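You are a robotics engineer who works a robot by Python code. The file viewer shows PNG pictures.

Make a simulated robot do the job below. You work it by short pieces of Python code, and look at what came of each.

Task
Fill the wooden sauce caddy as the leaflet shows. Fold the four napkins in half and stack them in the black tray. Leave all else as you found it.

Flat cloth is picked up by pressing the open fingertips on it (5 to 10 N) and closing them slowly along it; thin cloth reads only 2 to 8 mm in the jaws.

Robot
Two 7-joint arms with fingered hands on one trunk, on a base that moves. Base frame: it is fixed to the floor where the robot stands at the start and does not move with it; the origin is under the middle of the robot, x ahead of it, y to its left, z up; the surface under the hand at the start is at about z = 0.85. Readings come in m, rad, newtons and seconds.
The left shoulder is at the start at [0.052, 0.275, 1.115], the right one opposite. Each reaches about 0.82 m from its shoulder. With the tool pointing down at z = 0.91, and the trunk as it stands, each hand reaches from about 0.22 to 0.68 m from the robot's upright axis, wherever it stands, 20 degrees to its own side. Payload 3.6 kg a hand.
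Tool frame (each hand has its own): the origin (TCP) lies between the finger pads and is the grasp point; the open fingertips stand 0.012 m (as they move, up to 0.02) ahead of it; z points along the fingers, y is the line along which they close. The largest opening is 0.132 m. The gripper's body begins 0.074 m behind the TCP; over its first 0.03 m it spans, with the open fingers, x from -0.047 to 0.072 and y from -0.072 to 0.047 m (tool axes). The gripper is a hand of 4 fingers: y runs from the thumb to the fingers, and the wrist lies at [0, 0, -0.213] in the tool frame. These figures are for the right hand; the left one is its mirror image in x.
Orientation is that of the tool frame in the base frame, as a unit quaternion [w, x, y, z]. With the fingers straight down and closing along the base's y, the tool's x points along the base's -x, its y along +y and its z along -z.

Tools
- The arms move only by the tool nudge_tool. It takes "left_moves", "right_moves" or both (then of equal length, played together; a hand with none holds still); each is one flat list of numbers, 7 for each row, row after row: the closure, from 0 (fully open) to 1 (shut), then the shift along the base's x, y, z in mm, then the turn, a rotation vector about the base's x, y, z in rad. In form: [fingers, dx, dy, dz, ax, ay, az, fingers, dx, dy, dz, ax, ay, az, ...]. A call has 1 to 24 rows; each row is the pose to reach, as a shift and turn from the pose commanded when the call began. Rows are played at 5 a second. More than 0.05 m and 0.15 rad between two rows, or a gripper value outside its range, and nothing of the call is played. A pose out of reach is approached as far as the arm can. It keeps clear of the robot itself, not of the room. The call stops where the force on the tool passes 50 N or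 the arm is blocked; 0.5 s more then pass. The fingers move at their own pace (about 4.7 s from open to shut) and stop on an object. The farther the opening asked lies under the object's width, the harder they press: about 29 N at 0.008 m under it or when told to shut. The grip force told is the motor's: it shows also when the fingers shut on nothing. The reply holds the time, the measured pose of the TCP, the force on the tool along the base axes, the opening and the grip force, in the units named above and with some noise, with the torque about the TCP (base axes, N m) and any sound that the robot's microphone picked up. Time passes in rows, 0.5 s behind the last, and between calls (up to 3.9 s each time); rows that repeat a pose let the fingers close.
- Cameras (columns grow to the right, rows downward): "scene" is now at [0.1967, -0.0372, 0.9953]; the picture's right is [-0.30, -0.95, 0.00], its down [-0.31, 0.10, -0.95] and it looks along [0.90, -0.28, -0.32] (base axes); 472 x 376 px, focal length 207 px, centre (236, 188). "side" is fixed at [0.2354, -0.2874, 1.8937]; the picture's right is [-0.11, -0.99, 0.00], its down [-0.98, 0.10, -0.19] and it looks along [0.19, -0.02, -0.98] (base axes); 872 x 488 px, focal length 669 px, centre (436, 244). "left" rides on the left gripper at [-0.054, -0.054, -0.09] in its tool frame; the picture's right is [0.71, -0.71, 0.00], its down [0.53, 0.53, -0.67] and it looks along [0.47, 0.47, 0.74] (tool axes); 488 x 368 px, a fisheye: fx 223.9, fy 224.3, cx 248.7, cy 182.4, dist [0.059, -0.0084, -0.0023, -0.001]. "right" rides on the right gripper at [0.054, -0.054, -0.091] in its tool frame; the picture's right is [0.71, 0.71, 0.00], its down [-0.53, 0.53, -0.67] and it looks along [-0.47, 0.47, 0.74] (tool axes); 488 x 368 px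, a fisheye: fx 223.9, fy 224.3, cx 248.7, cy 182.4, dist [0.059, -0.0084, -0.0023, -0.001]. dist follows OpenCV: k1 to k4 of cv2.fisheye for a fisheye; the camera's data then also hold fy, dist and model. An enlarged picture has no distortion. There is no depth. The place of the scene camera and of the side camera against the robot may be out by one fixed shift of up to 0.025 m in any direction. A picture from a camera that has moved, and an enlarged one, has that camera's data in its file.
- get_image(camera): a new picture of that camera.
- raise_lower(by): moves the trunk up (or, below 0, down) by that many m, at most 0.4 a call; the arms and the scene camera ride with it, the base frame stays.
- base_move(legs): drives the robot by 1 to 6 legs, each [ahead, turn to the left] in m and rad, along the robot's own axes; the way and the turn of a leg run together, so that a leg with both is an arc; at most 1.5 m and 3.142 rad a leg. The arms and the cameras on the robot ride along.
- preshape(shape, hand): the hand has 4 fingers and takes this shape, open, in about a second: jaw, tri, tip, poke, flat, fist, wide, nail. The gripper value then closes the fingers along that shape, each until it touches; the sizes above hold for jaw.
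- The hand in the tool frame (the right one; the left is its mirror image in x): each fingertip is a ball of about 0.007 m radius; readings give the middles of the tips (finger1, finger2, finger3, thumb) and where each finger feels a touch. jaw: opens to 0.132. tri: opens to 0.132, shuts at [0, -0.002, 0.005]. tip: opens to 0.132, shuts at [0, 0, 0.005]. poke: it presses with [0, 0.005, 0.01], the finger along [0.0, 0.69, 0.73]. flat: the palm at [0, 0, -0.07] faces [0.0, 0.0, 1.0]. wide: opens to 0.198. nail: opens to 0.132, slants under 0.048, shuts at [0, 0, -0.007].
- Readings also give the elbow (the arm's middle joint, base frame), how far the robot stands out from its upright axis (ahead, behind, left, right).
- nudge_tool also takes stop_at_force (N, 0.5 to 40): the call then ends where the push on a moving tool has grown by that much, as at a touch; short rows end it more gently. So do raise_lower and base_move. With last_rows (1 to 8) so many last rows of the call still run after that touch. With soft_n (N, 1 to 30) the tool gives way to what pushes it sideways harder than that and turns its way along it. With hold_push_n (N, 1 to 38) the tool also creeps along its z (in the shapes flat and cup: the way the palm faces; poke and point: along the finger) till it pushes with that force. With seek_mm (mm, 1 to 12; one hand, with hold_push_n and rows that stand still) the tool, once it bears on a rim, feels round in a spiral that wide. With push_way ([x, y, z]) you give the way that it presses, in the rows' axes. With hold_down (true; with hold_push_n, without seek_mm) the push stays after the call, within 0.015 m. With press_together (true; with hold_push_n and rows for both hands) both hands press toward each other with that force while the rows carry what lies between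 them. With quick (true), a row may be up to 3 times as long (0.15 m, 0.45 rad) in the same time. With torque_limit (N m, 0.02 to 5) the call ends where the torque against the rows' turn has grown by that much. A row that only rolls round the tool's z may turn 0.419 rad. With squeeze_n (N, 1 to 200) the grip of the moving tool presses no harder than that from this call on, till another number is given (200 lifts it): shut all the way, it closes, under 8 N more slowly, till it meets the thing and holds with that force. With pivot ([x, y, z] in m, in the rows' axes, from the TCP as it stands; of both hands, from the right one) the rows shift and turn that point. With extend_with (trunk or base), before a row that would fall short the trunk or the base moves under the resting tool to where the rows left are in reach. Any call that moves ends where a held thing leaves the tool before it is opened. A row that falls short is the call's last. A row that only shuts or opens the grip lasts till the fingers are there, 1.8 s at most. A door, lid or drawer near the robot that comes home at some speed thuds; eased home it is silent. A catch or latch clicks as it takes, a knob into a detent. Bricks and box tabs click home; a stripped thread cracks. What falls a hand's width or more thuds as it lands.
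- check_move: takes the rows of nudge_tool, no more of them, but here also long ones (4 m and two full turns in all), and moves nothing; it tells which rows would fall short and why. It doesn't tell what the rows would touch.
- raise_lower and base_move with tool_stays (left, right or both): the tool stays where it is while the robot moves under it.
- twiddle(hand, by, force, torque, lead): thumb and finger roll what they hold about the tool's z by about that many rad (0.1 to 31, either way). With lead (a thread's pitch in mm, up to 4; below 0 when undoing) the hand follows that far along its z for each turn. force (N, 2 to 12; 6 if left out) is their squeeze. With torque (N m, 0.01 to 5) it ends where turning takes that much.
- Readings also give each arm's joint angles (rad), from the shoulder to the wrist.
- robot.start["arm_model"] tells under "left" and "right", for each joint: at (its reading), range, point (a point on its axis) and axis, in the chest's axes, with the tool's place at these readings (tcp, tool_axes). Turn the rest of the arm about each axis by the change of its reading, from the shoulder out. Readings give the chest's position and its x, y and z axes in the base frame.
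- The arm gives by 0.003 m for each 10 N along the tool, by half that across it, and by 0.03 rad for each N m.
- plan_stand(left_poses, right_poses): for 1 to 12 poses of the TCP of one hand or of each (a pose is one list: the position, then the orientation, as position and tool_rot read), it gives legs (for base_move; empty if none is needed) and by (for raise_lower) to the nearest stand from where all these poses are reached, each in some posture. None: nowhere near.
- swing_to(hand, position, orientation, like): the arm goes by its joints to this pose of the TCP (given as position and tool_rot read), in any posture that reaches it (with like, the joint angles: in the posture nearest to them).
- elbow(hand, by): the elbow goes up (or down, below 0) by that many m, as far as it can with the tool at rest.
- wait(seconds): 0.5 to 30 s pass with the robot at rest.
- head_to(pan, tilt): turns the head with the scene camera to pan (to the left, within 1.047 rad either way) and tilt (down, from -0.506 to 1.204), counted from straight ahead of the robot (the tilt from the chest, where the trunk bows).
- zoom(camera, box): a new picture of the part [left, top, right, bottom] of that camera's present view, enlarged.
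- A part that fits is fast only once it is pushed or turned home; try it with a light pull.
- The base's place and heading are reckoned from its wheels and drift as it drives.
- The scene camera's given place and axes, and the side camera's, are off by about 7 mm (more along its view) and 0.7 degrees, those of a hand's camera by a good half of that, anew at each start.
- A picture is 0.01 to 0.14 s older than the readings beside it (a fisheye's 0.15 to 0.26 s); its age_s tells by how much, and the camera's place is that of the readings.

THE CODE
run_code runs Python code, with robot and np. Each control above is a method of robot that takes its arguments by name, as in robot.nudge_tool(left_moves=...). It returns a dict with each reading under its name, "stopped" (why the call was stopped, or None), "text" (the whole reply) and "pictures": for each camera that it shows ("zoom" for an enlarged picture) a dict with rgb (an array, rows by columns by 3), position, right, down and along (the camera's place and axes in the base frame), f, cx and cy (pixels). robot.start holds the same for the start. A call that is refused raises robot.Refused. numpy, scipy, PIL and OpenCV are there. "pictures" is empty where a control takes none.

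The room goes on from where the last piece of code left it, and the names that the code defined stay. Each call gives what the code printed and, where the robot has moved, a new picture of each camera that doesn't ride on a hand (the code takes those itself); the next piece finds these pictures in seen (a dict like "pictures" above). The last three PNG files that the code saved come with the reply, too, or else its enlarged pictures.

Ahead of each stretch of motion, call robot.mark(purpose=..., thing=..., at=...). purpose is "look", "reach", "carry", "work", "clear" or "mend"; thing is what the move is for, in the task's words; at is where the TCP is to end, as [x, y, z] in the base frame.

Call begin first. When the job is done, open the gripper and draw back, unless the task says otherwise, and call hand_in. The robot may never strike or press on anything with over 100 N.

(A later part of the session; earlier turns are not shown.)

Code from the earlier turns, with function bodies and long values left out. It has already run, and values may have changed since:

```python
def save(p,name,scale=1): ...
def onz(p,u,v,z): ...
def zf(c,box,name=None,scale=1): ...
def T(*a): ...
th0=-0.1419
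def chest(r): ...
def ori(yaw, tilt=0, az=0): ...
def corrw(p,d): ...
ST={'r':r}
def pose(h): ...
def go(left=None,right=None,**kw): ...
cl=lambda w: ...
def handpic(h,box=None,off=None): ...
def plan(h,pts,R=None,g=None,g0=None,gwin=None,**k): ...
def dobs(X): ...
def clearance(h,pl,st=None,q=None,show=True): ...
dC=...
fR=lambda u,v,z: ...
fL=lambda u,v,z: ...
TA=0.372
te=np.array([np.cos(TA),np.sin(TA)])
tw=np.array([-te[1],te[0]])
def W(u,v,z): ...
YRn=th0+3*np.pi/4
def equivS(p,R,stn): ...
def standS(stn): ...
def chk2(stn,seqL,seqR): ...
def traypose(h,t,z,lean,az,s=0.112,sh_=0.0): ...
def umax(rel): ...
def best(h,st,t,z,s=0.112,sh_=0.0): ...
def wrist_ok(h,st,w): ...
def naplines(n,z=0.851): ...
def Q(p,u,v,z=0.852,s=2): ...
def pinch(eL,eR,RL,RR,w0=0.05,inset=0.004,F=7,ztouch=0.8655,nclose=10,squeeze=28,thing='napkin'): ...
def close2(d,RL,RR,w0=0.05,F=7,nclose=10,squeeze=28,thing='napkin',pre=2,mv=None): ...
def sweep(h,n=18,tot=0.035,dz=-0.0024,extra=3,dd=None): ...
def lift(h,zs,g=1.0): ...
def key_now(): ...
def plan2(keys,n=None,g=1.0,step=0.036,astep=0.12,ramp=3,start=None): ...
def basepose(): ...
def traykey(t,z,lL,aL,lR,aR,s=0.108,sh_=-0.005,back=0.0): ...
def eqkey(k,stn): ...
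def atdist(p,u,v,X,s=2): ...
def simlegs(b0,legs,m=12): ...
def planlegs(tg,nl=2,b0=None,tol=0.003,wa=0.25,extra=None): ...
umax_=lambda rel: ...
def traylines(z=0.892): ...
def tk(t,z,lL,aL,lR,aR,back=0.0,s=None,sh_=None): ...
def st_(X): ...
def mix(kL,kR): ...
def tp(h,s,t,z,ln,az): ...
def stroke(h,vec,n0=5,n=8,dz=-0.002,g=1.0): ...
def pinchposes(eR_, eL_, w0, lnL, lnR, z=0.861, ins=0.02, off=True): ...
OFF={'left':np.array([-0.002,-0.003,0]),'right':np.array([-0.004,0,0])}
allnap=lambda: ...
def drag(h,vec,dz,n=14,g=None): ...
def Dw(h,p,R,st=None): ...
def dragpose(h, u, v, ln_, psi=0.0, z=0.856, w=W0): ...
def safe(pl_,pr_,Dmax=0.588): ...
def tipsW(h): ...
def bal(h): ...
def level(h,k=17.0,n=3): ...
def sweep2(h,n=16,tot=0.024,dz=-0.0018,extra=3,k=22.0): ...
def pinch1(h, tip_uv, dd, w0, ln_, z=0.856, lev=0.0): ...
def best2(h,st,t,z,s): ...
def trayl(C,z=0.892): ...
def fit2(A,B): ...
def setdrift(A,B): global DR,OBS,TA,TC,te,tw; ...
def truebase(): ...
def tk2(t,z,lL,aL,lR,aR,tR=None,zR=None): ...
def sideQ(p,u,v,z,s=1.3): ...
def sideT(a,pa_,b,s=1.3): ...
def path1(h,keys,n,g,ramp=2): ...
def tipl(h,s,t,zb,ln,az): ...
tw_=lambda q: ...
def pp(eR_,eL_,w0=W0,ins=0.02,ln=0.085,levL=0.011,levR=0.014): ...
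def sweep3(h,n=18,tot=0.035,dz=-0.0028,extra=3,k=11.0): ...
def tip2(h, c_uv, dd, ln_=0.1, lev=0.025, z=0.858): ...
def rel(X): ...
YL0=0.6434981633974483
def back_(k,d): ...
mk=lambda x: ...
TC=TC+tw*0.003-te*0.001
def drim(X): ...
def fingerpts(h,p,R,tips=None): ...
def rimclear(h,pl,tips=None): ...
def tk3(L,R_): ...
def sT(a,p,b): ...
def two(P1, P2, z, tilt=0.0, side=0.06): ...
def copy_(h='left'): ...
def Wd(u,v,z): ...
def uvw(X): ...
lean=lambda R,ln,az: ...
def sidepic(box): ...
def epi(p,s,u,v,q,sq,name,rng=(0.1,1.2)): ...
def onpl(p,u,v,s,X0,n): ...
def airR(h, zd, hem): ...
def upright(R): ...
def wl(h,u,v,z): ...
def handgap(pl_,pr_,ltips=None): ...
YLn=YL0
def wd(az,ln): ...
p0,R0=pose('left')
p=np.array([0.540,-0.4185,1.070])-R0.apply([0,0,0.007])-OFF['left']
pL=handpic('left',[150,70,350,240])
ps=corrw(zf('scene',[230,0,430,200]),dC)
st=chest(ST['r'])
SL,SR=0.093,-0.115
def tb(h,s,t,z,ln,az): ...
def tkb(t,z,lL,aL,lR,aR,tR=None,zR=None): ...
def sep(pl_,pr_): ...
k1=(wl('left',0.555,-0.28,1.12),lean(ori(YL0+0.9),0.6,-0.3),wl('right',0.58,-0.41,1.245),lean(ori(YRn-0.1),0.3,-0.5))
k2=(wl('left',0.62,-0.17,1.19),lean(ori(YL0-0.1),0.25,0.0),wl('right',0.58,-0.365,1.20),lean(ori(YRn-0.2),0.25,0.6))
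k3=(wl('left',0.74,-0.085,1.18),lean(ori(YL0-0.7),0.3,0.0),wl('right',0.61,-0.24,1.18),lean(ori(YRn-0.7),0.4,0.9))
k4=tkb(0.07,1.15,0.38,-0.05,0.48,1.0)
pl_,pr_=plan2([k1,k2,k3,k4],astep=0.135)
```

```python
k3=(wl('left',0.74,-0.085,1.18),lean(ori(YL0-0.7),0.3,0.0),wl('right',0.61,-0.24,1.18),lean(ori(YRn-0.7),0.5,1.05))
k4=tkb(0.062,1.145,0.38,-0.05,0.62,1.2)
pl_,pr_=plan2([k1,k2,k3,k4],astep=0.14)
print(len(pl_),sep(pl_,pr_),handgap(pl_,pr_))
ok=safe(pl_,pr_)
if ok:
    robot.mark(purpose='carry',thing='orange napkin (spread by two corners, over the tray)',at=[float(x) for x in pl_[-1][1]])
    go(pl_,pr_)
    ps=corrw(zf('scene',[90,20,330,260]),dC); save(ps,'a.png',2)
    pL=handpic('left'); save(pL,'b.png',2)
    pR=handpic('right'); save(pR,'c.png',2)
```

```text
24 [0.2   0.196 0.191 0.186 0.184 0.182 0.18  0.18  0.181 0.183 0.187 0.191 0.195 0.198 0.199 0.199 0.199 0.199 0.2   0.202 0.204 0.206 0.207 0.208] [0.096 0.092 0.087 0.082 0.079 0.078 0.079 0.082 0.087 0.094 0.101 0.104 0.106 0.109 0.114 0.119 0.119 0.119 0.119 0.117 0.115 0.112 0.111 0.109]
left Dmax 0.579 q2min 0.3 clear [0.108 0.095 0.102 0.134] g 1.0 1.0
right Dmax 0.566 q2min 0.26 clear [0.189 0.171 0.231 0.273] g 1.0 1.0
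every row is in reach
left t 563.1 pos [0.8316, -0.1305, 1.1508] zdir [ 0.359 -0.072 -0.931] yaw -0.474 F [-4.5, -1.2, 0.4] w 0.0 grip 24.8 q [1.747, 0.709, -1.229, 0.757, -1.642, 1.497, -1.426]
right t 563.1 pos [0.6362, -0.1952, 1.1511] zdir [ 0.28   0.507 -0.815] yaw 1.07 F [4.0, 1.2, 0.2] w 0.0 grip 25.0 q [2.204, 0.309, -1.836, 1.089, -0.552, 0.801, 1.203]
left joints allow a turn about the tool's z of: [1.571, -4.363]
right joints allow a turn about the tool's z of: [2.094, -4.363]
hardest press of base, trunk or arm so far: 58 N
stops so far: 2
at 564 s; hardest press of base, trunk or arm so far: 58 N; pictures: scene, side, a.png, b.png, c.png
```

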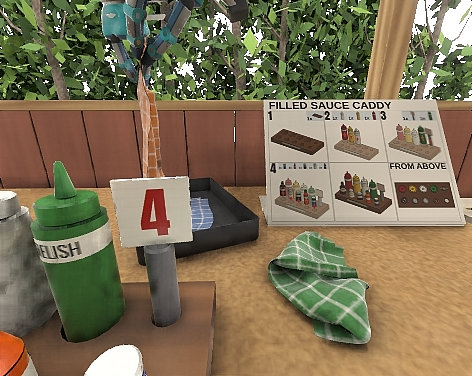

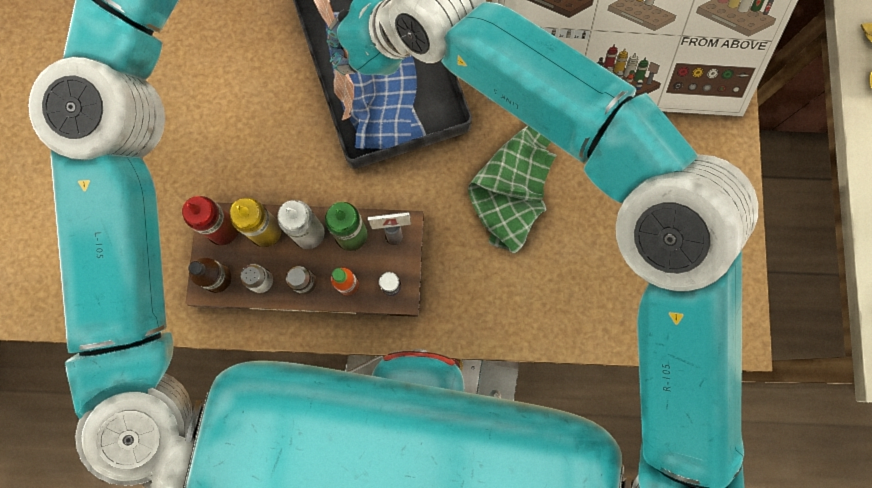

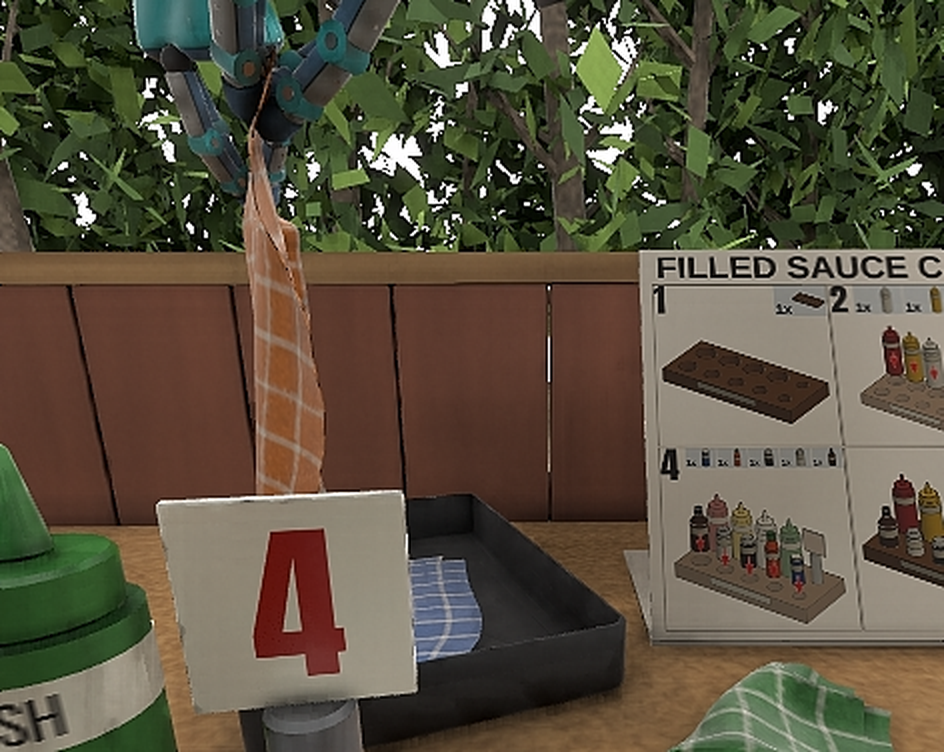

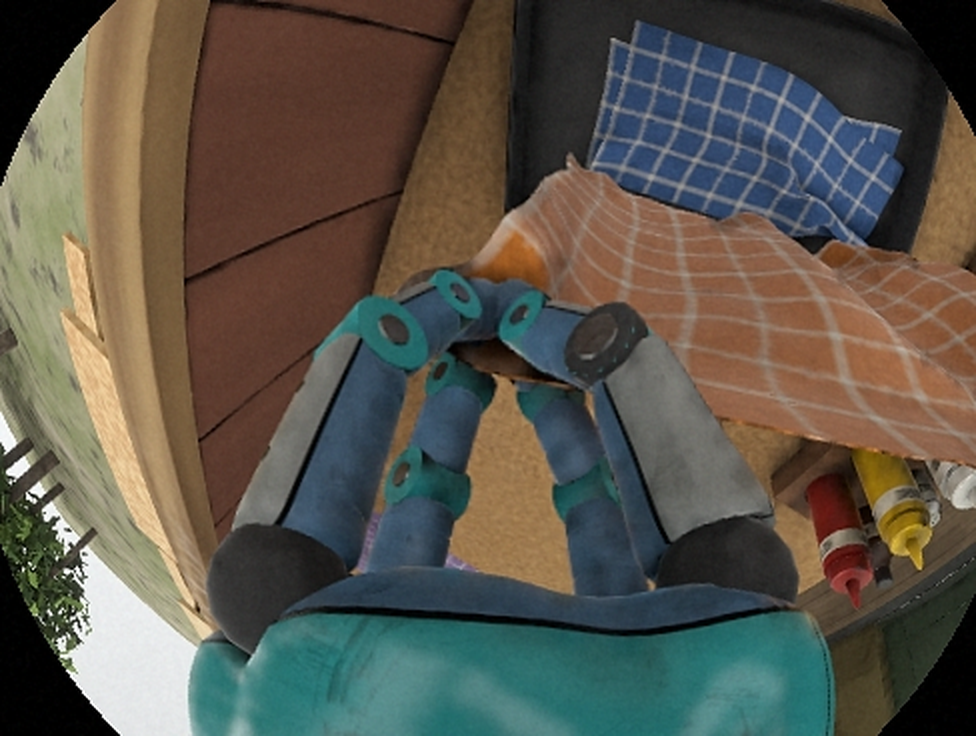

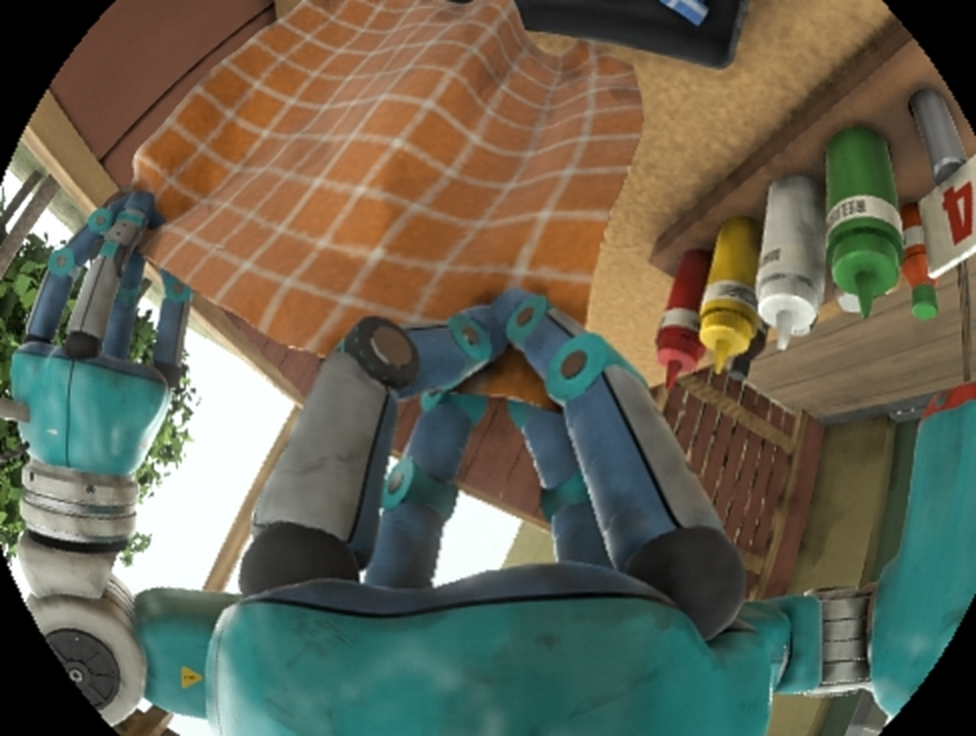

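```python
pz=sidepic([270,0,490,180]); save(pz,'a.png',1.3)
pL2=handpic('left',[250,0,488,170]); save(pL2,'b.png',2)
pR2=handpic('right',[100,0,400,120]); save(pR2,'c.png',2)
```

```text
at 566 s; hardest press of base, trunk or arm so far: 58 N; pictures: a.png, b.png, c.png
```

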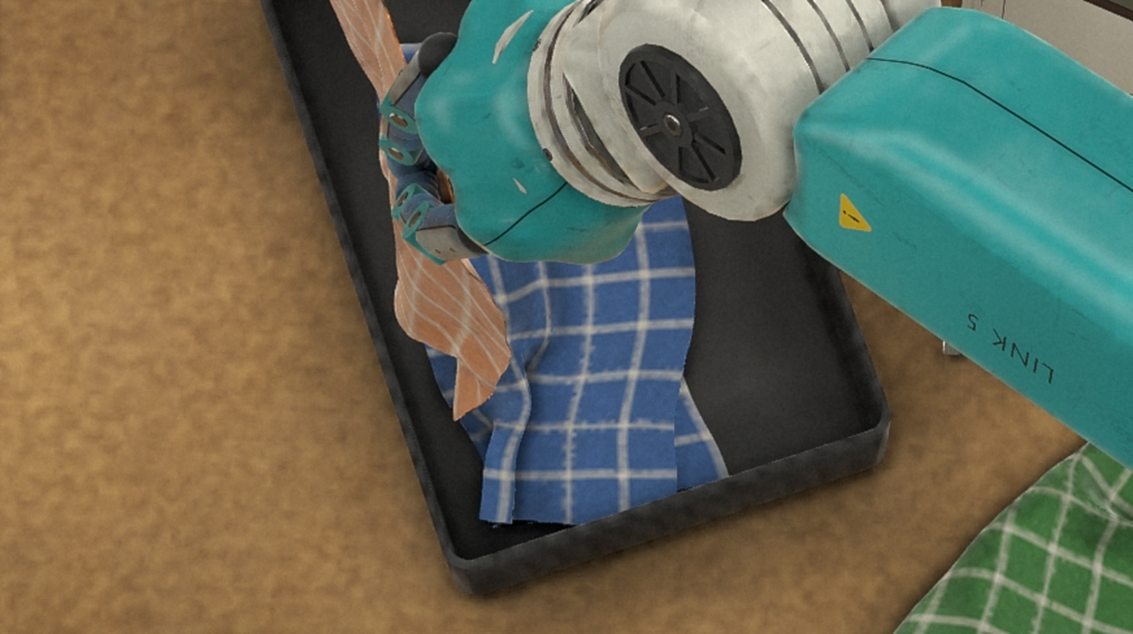

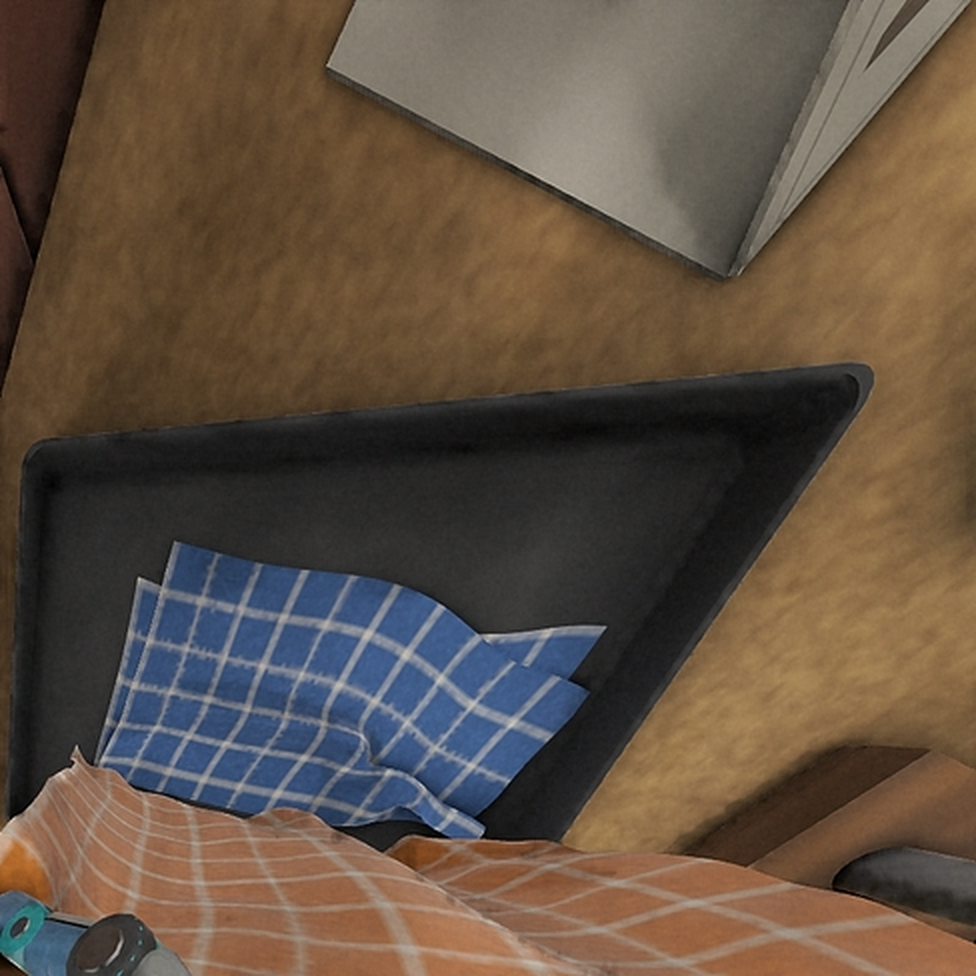

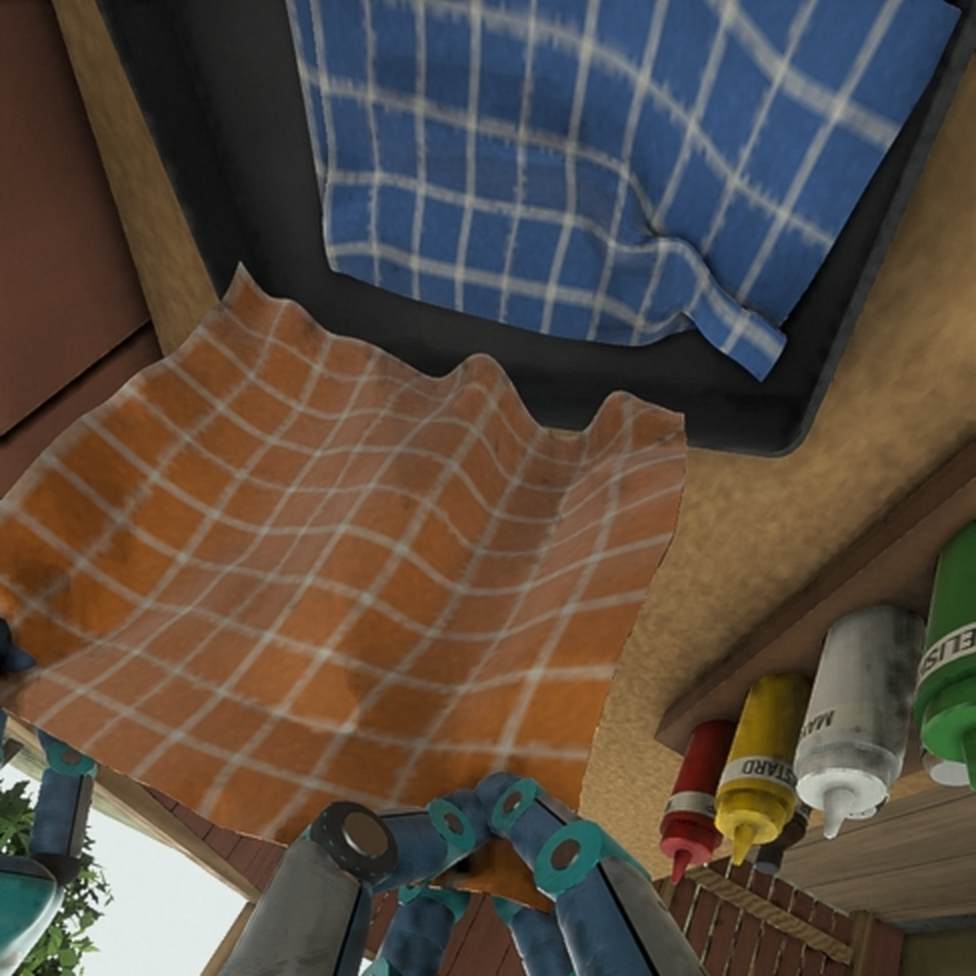

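```python
Xf,e=T((pR2,2,240,262),(pL2,2,77,746)); print('far',st_(Xf),Xf[2].round(4),e)
Xn,e=T((pR2,2,683,414),(pz,1.3,455,421)); print('near',st_(Xn),Xn[2].round(4),e)
for c in [(175,541),(138,577),(98,765),(606,626),(588,690),(480,838)]: print(c,st_(onz(pL2,c[0]/2,c[1]/2,0.858)))
for c in [(330,268),(763,382),(788,335),(960,10),(600,343)]: print(c,st_(onz(pR2,c[0]/2,c[1]/2,0.858)))
print([ (st_(tipsW(h).mean(0)),tipsW(h).mean(0)[2].round(4)) for h in('left','right')])
```

```text
far [0.1142 0.0381] 0.9211 [2.2 2.2]
near [-0.1074  0.0776] 0.9242 [0.5 0.5]
(175, 541) [ 0.0803 -0.0716]
(138, 577) [ 0.0989 -0.0555]
(98, 765) [0.1078 0.0533]
(606, 626) [-0.1444 -0.0306]
(588, 690) [-0.1528 -0.0026]
(480, 838) [-0.1439  0.0792]
(330, 268) [0.1105 0.0616]
(763, 382) [-0.1327  0.0923]
(788, 335) [-0.1367  0.0752]
(960, 10) [-0.1536  0.0007]
(600, 343) [-0.0485  0.0831]
[(array([0.0916, 0.0622]), np.float64(1.1442)), (array([-0.1149,  0.0635]), np.float64(1.1451))]
at 566 s; hardest press of base, trunk or arm so far: 58 N; pictures: none, as the robot has not moved
```

```python
SL,SR=0.083,-0.122
K=[tkb(0.068,1.09,0.33,-0.05,0.6,1.2),tkb(0.035,1.066,0.38,-0.1,0.47,1.15),tkb(-0.018,1.02,0.5,-0.2,0.33,1.0),tkb(-0.07,0.968,0.67,-0.25,0.22,0.7)]
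pl_,pr_=plan2(K,step=0.018)
print(len(pl_),sep(pl_,pr_),handgap(pl_,pr_))
if safe(pl_,pr_):
    robot.mark(purpose='work',thing='orange napkin (lay its first half in the tray)',at=[float(x) for x in pl_[-1][1]])
    go(pl_,pr_)
    pz=sidepic([270,0,490,180]); save(pz,'a.png',1.3)
    pL=handpic('left'); save(pL,'b.png',2)
    pR=handpic('right'); save(pR,'c.png',2)
```

```text
16 [0.206 0.206 0.206 0.205 0.205 0.205 0.205 0.205 0.205 0.205 0.205 0.205 0.205 0.205 0.205 0.205] [0.108 0.109 0.11  0.11  0.109 0.105 0.102 0.097 0.091 0.085 0.078 0.072 0.065 0.06  0.056 0.054]
left Dmax 0.578 q2min 0.48 clear [0.223 0.281 0.335 0.087] g 1.0 1.0
right Dmax 0.56 q2min 0.18 clear [0.141 0.122 0.189 0.188] g 1.0 1.0
every row is in reach
left t 570.5 pos [0.8595, -0.2582, 0.9738] zdir [ 0.573 -0.228 -0.787] yaw -0.47 F [-1.8, -0.2, 0.0] w 0.0 grip 24.6 q [1.48, 0.483, -1.319, 0.833, -1.93, 0.909, -1.073]
right t 570.5 pos [0.6667, -0.323, 0.9751] zdir [ 0.188  0.117 -0.975] yaw 1.065 F [0.6, 0.4, -0.1] w 0.0 grip 24.5 q [2.0, 0.19, -2.103, 0.963, -0.714, 0.93, 1.121]
left joints allow a turn about the tool's z of: [1.92, -4.363]
right joints allow a turn about the tool's z of: [0.698, -4.189]
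hardest press of base, trunk or arm so far: 58 N
stops so far: 2
at 571 s; hardest press of base, trunk or arm so far: 58 N; pictures: scene, side, a.png, b.png, c.png
```

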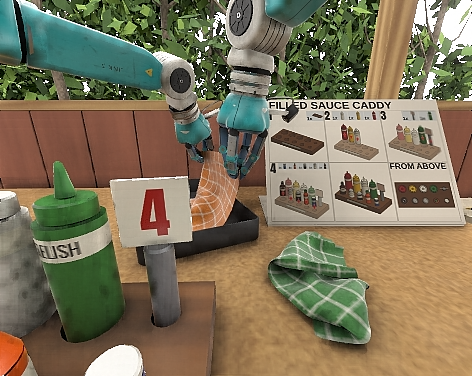

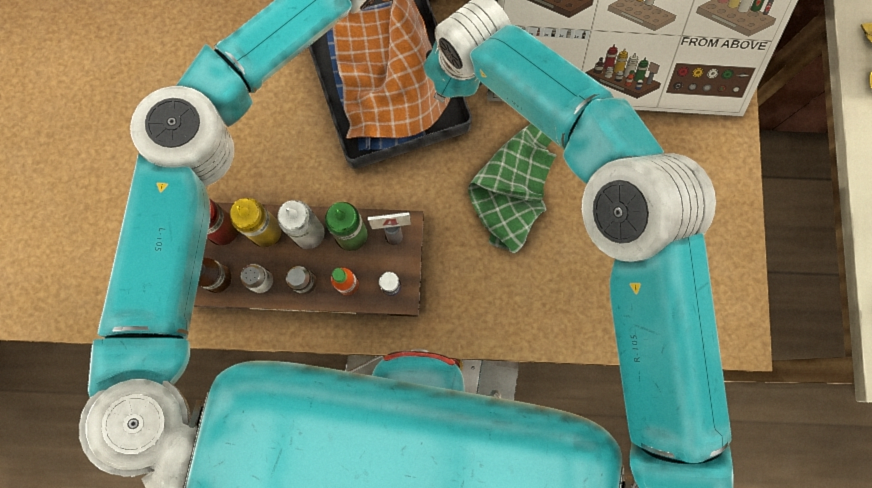

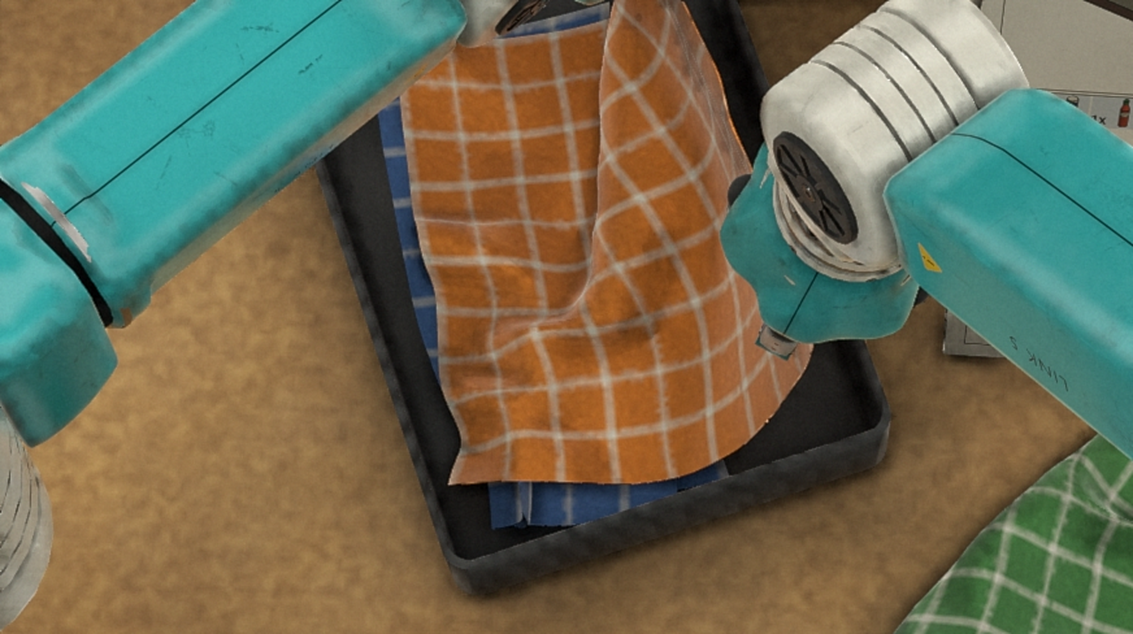

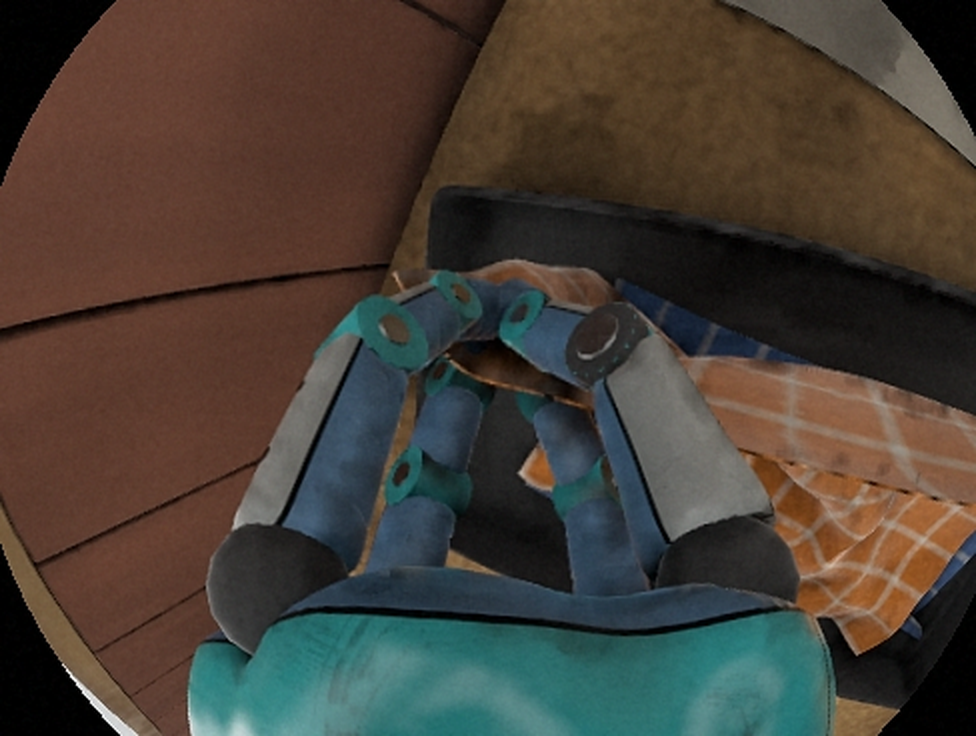

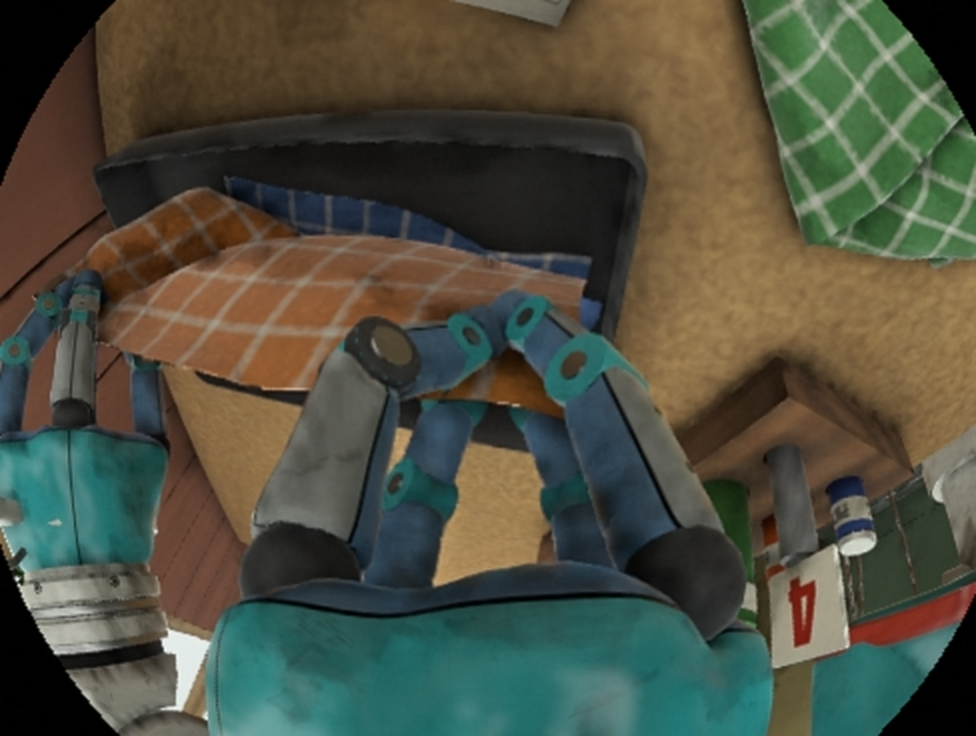

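```python
pL2=handpic('left',[230,150,488,368]); save(pL2,'a.png',2)
ps=corrw(zf('scene',[160,130,280,260]),dC); save(ps,'b.png',2)
Xn,e=T((pz,1.3,448,485),(pL,2,857,654)); print(st_(Xn),Xn[2],e)
print('far',[st_(onz(pL,518/2,474/2,z)) for z in(0.862,0.87)])
for c in [(448,485),(460,440),(440,360),(415,220),(402,100),(560,483),(660,481),(603,20),(550,33)]: print(c,st_(onz(pz,c[0]/1.3,c[1]/1.3,0.866)))
```

```text
[-0.1112  0.0895] 0.8669897595773153 [0.6 0.6]
far [array([0.1147, 0.0447]), array([0.1114, 0.0392])]
(448, 485) [-0.1103  0.09  ]
(460, 440) [-0.0917  0.0785]
(440, 360) [-0.0521  0.0756]
(415, 220) [0.0171 0.066 ]
(402, 100) [0.0765 0.0539]
(560, 483) [-0.1257  0.0421]
(660, 481) [-0.1394 -0.0007]
(603, 20) [ 0.085  -0.0472]
(550, 33) [ 0.0867 -0.0216]
at 571 s; hardest press of base, trunk or arm so far: 58 N; pictures: a.png, b.png
```

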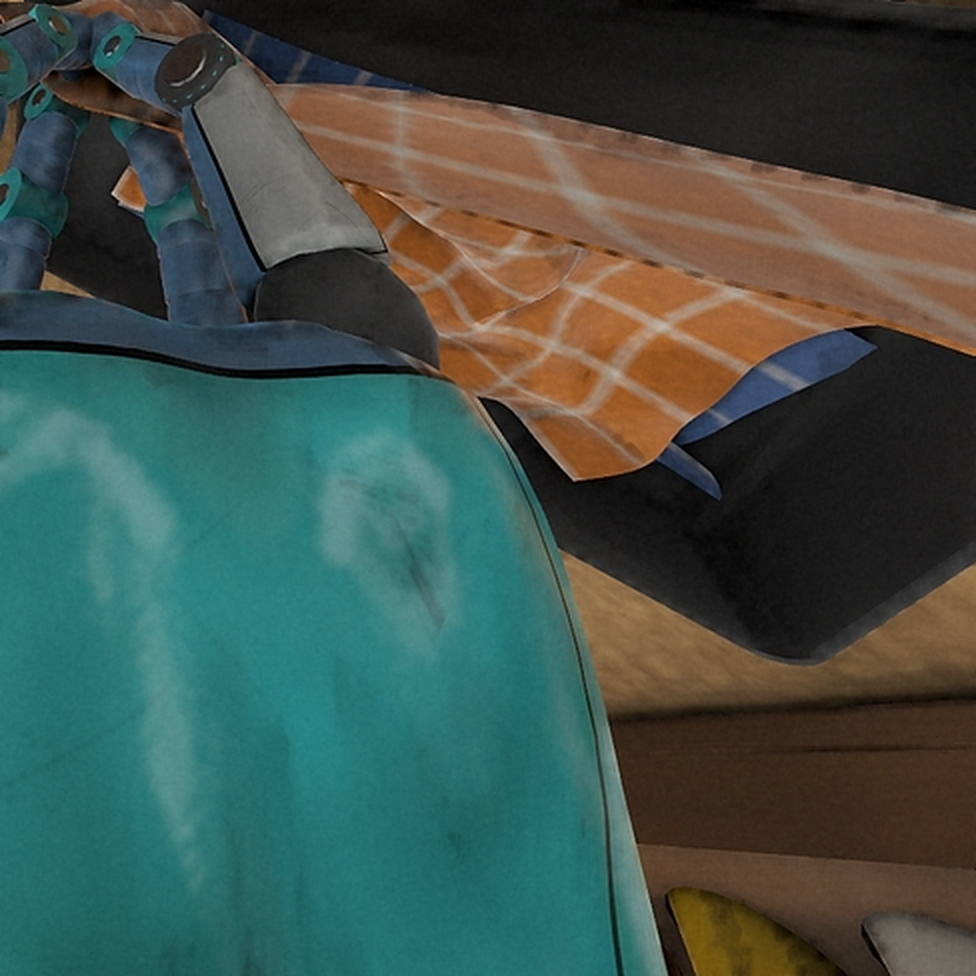

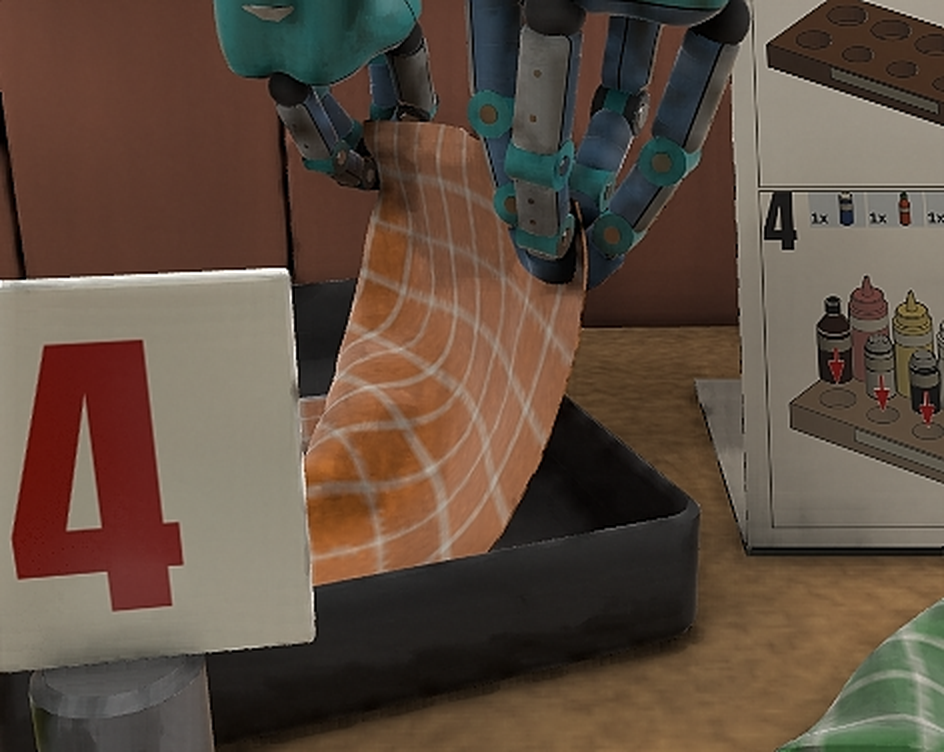

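```python
def fk_(Cn,Cf,x,z,lL,aL,lR,aR,half=0.1025,frac=1.0,dy=0.0):
    Cn=np.array(Cn); Cf=np.array(Cf); c=(Cn+Cf)/2; an=np.arctan2(*(Cf-Cn)[::-1]); e=np.array([np.cos(an),np.sin(an)]); nn=np.array([-e[1],e[0]])
    m=c+nn*x+e*dy; e2=np.array([np.cos(an*frac),np.sin(an*frac)]); out=()
    for h,sg,ln,az in(('left',1,lL,aL),('right',-1,lR,aR)):
        q=m+sg*half*e2; c_=TC+te*q[0]+tw*q[1]; R=ori((YLn if h=='left' else YRn)+TA-np.pi/2+an*frac,ln,th0+az)
        out+=(W(c_[0],c_[1],z)-OFF[h]-R.apply([0,0,0.007]),R)
    return out
Cn,Cf=(-0.111,0.0895),(0.113,0.042)
K=[fk_(Cn,Cf,-0.122,0.96,0.68,-0.27,0.22,0.8,frac=0.85),fk_(Cn,Cf,-0.085,0.948,0.57,-0.22,0.27,1.0),fk_(Cn,Cf,-0.052,0.922,0.48,-0.18,0.38,1.15)]
pl_,pr_=plan2(K,step=0.013)
print(len(pl_),sep(pl_,pr_),handgap(pl_,pr_),rimclear('left',pl_),rimclear('right',pr_))
if safe(pl_,pr_):
    robot.mark(purpose='work',thing='orange napkin (fold the top half over)',at=[float(x) for x in pl_[-1][1]])
    go(pl_,pr_)
    pz=sidepic([270,0,490,180]); save(pz,'a.png',1.3)
    pL=handpic('left'); save(pL,'b.png',2)
    pR=handpic('right'); save(pR,'c.png',2)
```

```text
12 [0.206 0.206 0.205 0.205 0.205 0.205 0.205 0.205 0.205 0.205 0.205 0.205] [0.052 0.047 0.04  0.035 0.035 0.038 0.043 0.048 0.055 0.061 0.065 0.067] [0.071 0.069 0.066 0.064 0.063 0.065 0.069 0.072 0.069 0.063 0.06  0.058] [0.069 0.068 0.066 0.062 0.06  0.058 0.056 0.052 0.048 0.042 0.038 0.036]
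left Dmax 0.578 q2min 0.48 clear [0.213 0.285 0.306 0.074] g 1.0 1.0
right Dmax 0.567 q2min 0.03 clear [0.107 0.104 0.161 0.119] g 1.0 1.0
every row is in reach
left t 573.5 pos [0.8489, -0.1957, 0.9282] zdir [ 0.445 -0.155 -0.882] yaw -0.668 F [-1.0, -0.2, 0.2] w 0.0 grip 25.0 q [1.424, 0.552, -1.342, 0.822, -1.798, 0.997, -1.433]
right t 573.5 pos [0.6484, -0.2186, 0.9284] zdir [ 0.204  0.318 -0.926] yaw 0.873 F [0.1, 0.2, -0.4] w 0.0 grip 24.9 q [1.864, 0.061, -1.937, 0.915, -0.834, 0.773, 1.452]
left joints allow a turn about the tool's z of: [1.571, -4.538]
right joints allow a turn about the tool's z of: [0.0, -4.538]
hardest press of base, trunk or arm so far: 58 N
stops so far: 2
at 574 s; hardest press of base, trunk or arm so far: 58 N; pictures: scene, side, a.png, b.png, c.png
```

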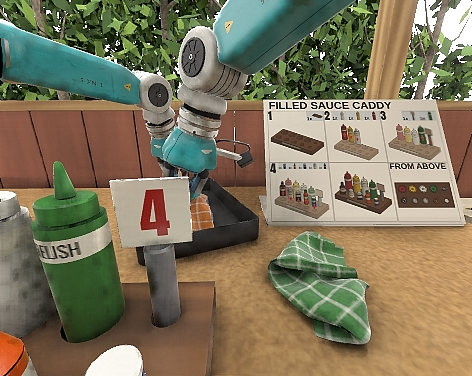

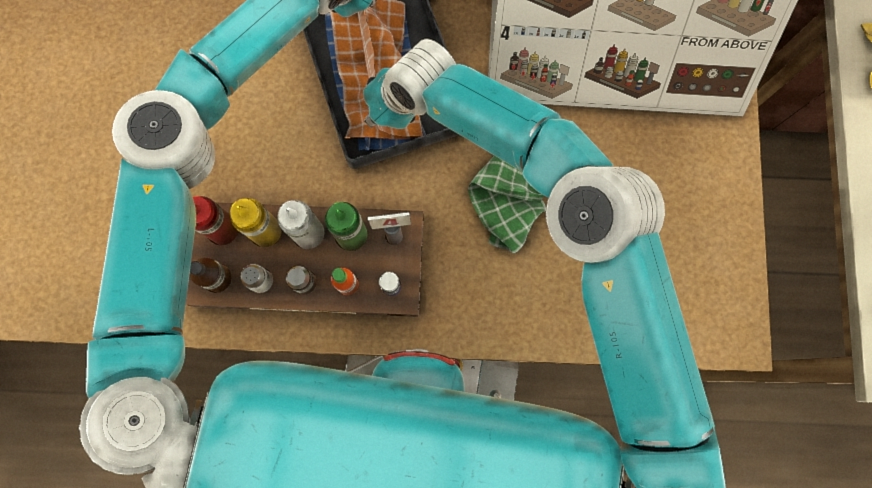

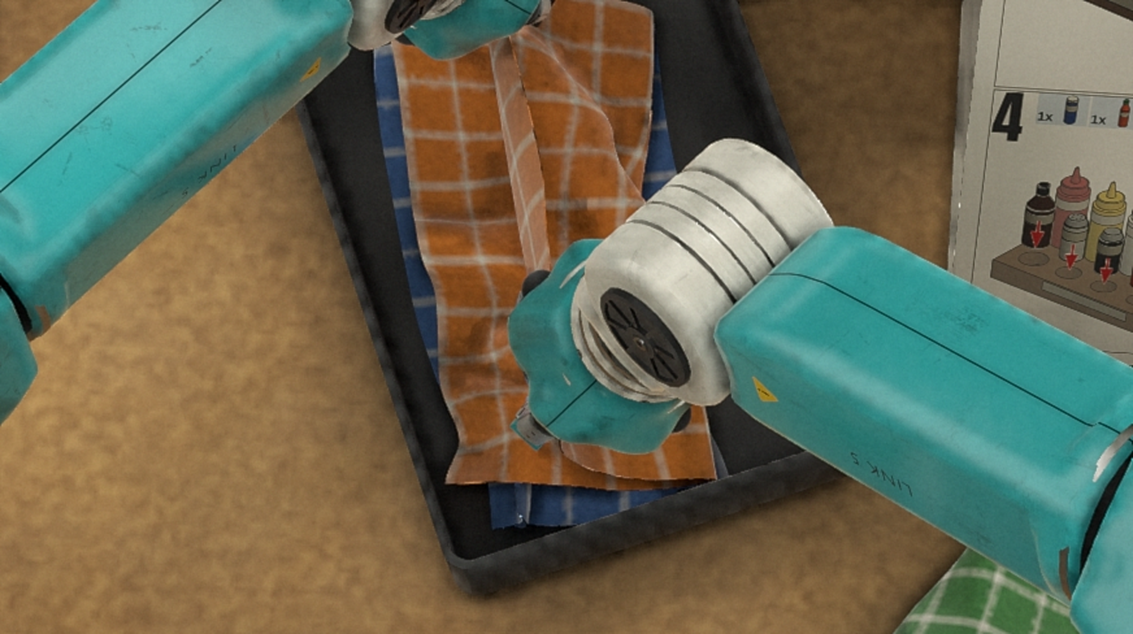

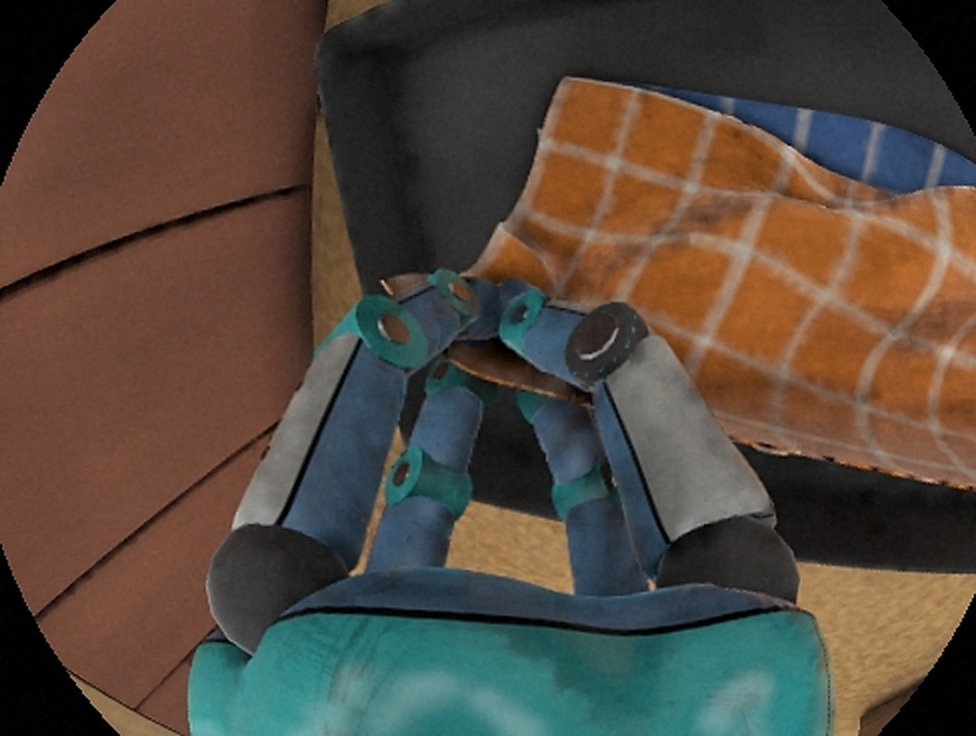

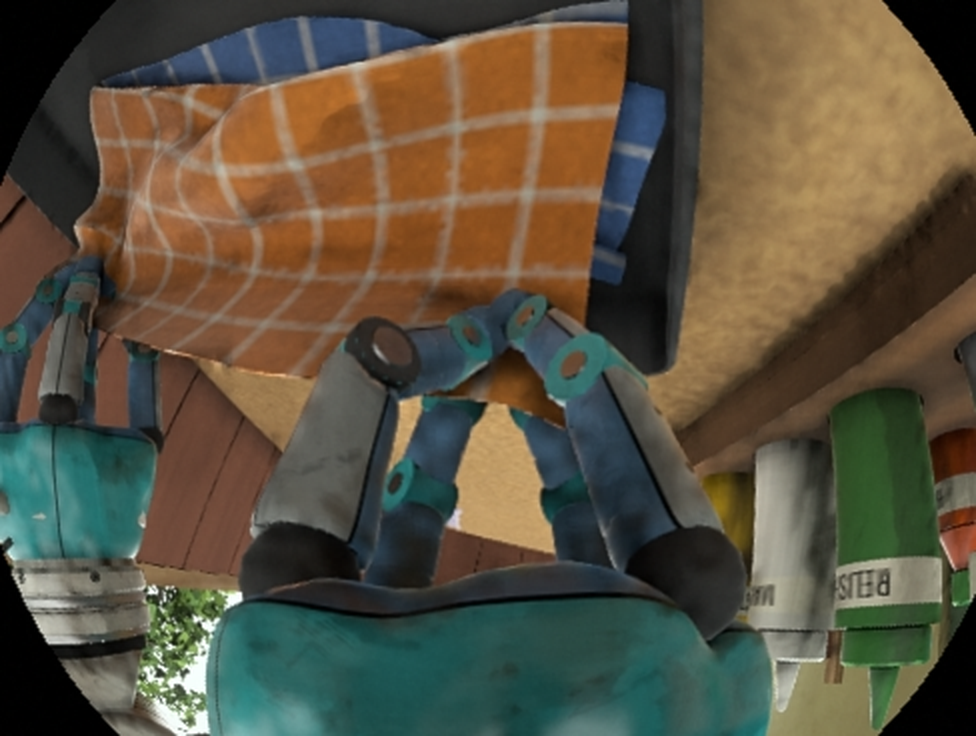

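```python
print([st_(onz(pz,c[0]/1.3,c[1]/1.3,0.868)) for c in[(715,478),(652,10),(396,45),(448,485)]])
def fk2(x,zL,zR,lL,aL,lR,aR,**k): return fk_(Cn,Cf,x,zL,lL,aL,lR,aR,**k)[:2]+fk_(Cn,Cf,x,zR,lL,aL,lR,aR,**k)[2:]
kf=fk2(-0.024,0.886,0.892,0.42,-0.15,0.5,1.28)
pl_,pr_=plan2([fk2(-0.034,0.902,0.905,0.44,-0.16,0.46,1.24),kf],n=6,ramp=1)
print(sep(pl_,pr_),rimclear('left',pl_),rimclear('right',pr_))
if safe(pl_,pr_):
    robot.mark(purpose='work',thing='orange napkin (corners onto corners)',at=[float(x) for x in pl_[-1][1]])
    go(pl_,pr_)
    pz=sidepic([270,0,490,180]); save(pz,'a.png',1.3)
    pL=handpic('left'); save(pL,'b.png',2)
    pR=handpic('right'); save(pR,'c.png',2)
```

```text
[array([-0.1467, -0.0243]), array([ 0.0813, -0.0702]), array([0.1029, 0.0484]), array([-0.1111,  0.09  ])]
[0.205 0.205 0.205 0.205 0.205 0.205] [0.055 0.052 0.047 0.04  0.033 0.028] [0.033 0.028 0.023 0.018 0.012 0.008]
left Dmax 0.584 q2min 0.53 clear [0.222 0.283 0.303 0.058] g 1.0 1.0
right Dmax 0.57 q2min 0.02 clear [0.096 0.097 0.154 0.09 ] g 1.0 1.0
every row is in reach
left t 575.2 pos [0.8475, -0.1677, 0.8923] zdir [ 0.392 -0.119 -0.912] yaw -0.671 F [-1.0, 0.1, 0.4] w 0.0 grip 24.9 q [1.375, 0.534, -1.342, 0.735, -1.758, 1.007, -1.525]
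right t 575.2 pos [0.6462, -0.1913, 0.8987] zdir [ 0.201  0.43  -0.88 ] yaw 0.897 F [0.3, 0.0, -0.6] w 0.0 grip 24.5 q [1.758, 0.021, -1.892, 0.862, -0.827, 0.681, 1.386]
left joints allow a turn about the tool's z of: [1.396, -4.538]
right joints allow a turn about the tool's z of: [0.349, -4.538]
hardest press of base, trunk or arm so far: 58 N
stops so far: 2
at 575 s; hardest press of base, trunk or arm so far: 58 N; pictures: scene, side, a.png, b.png, c.png
```

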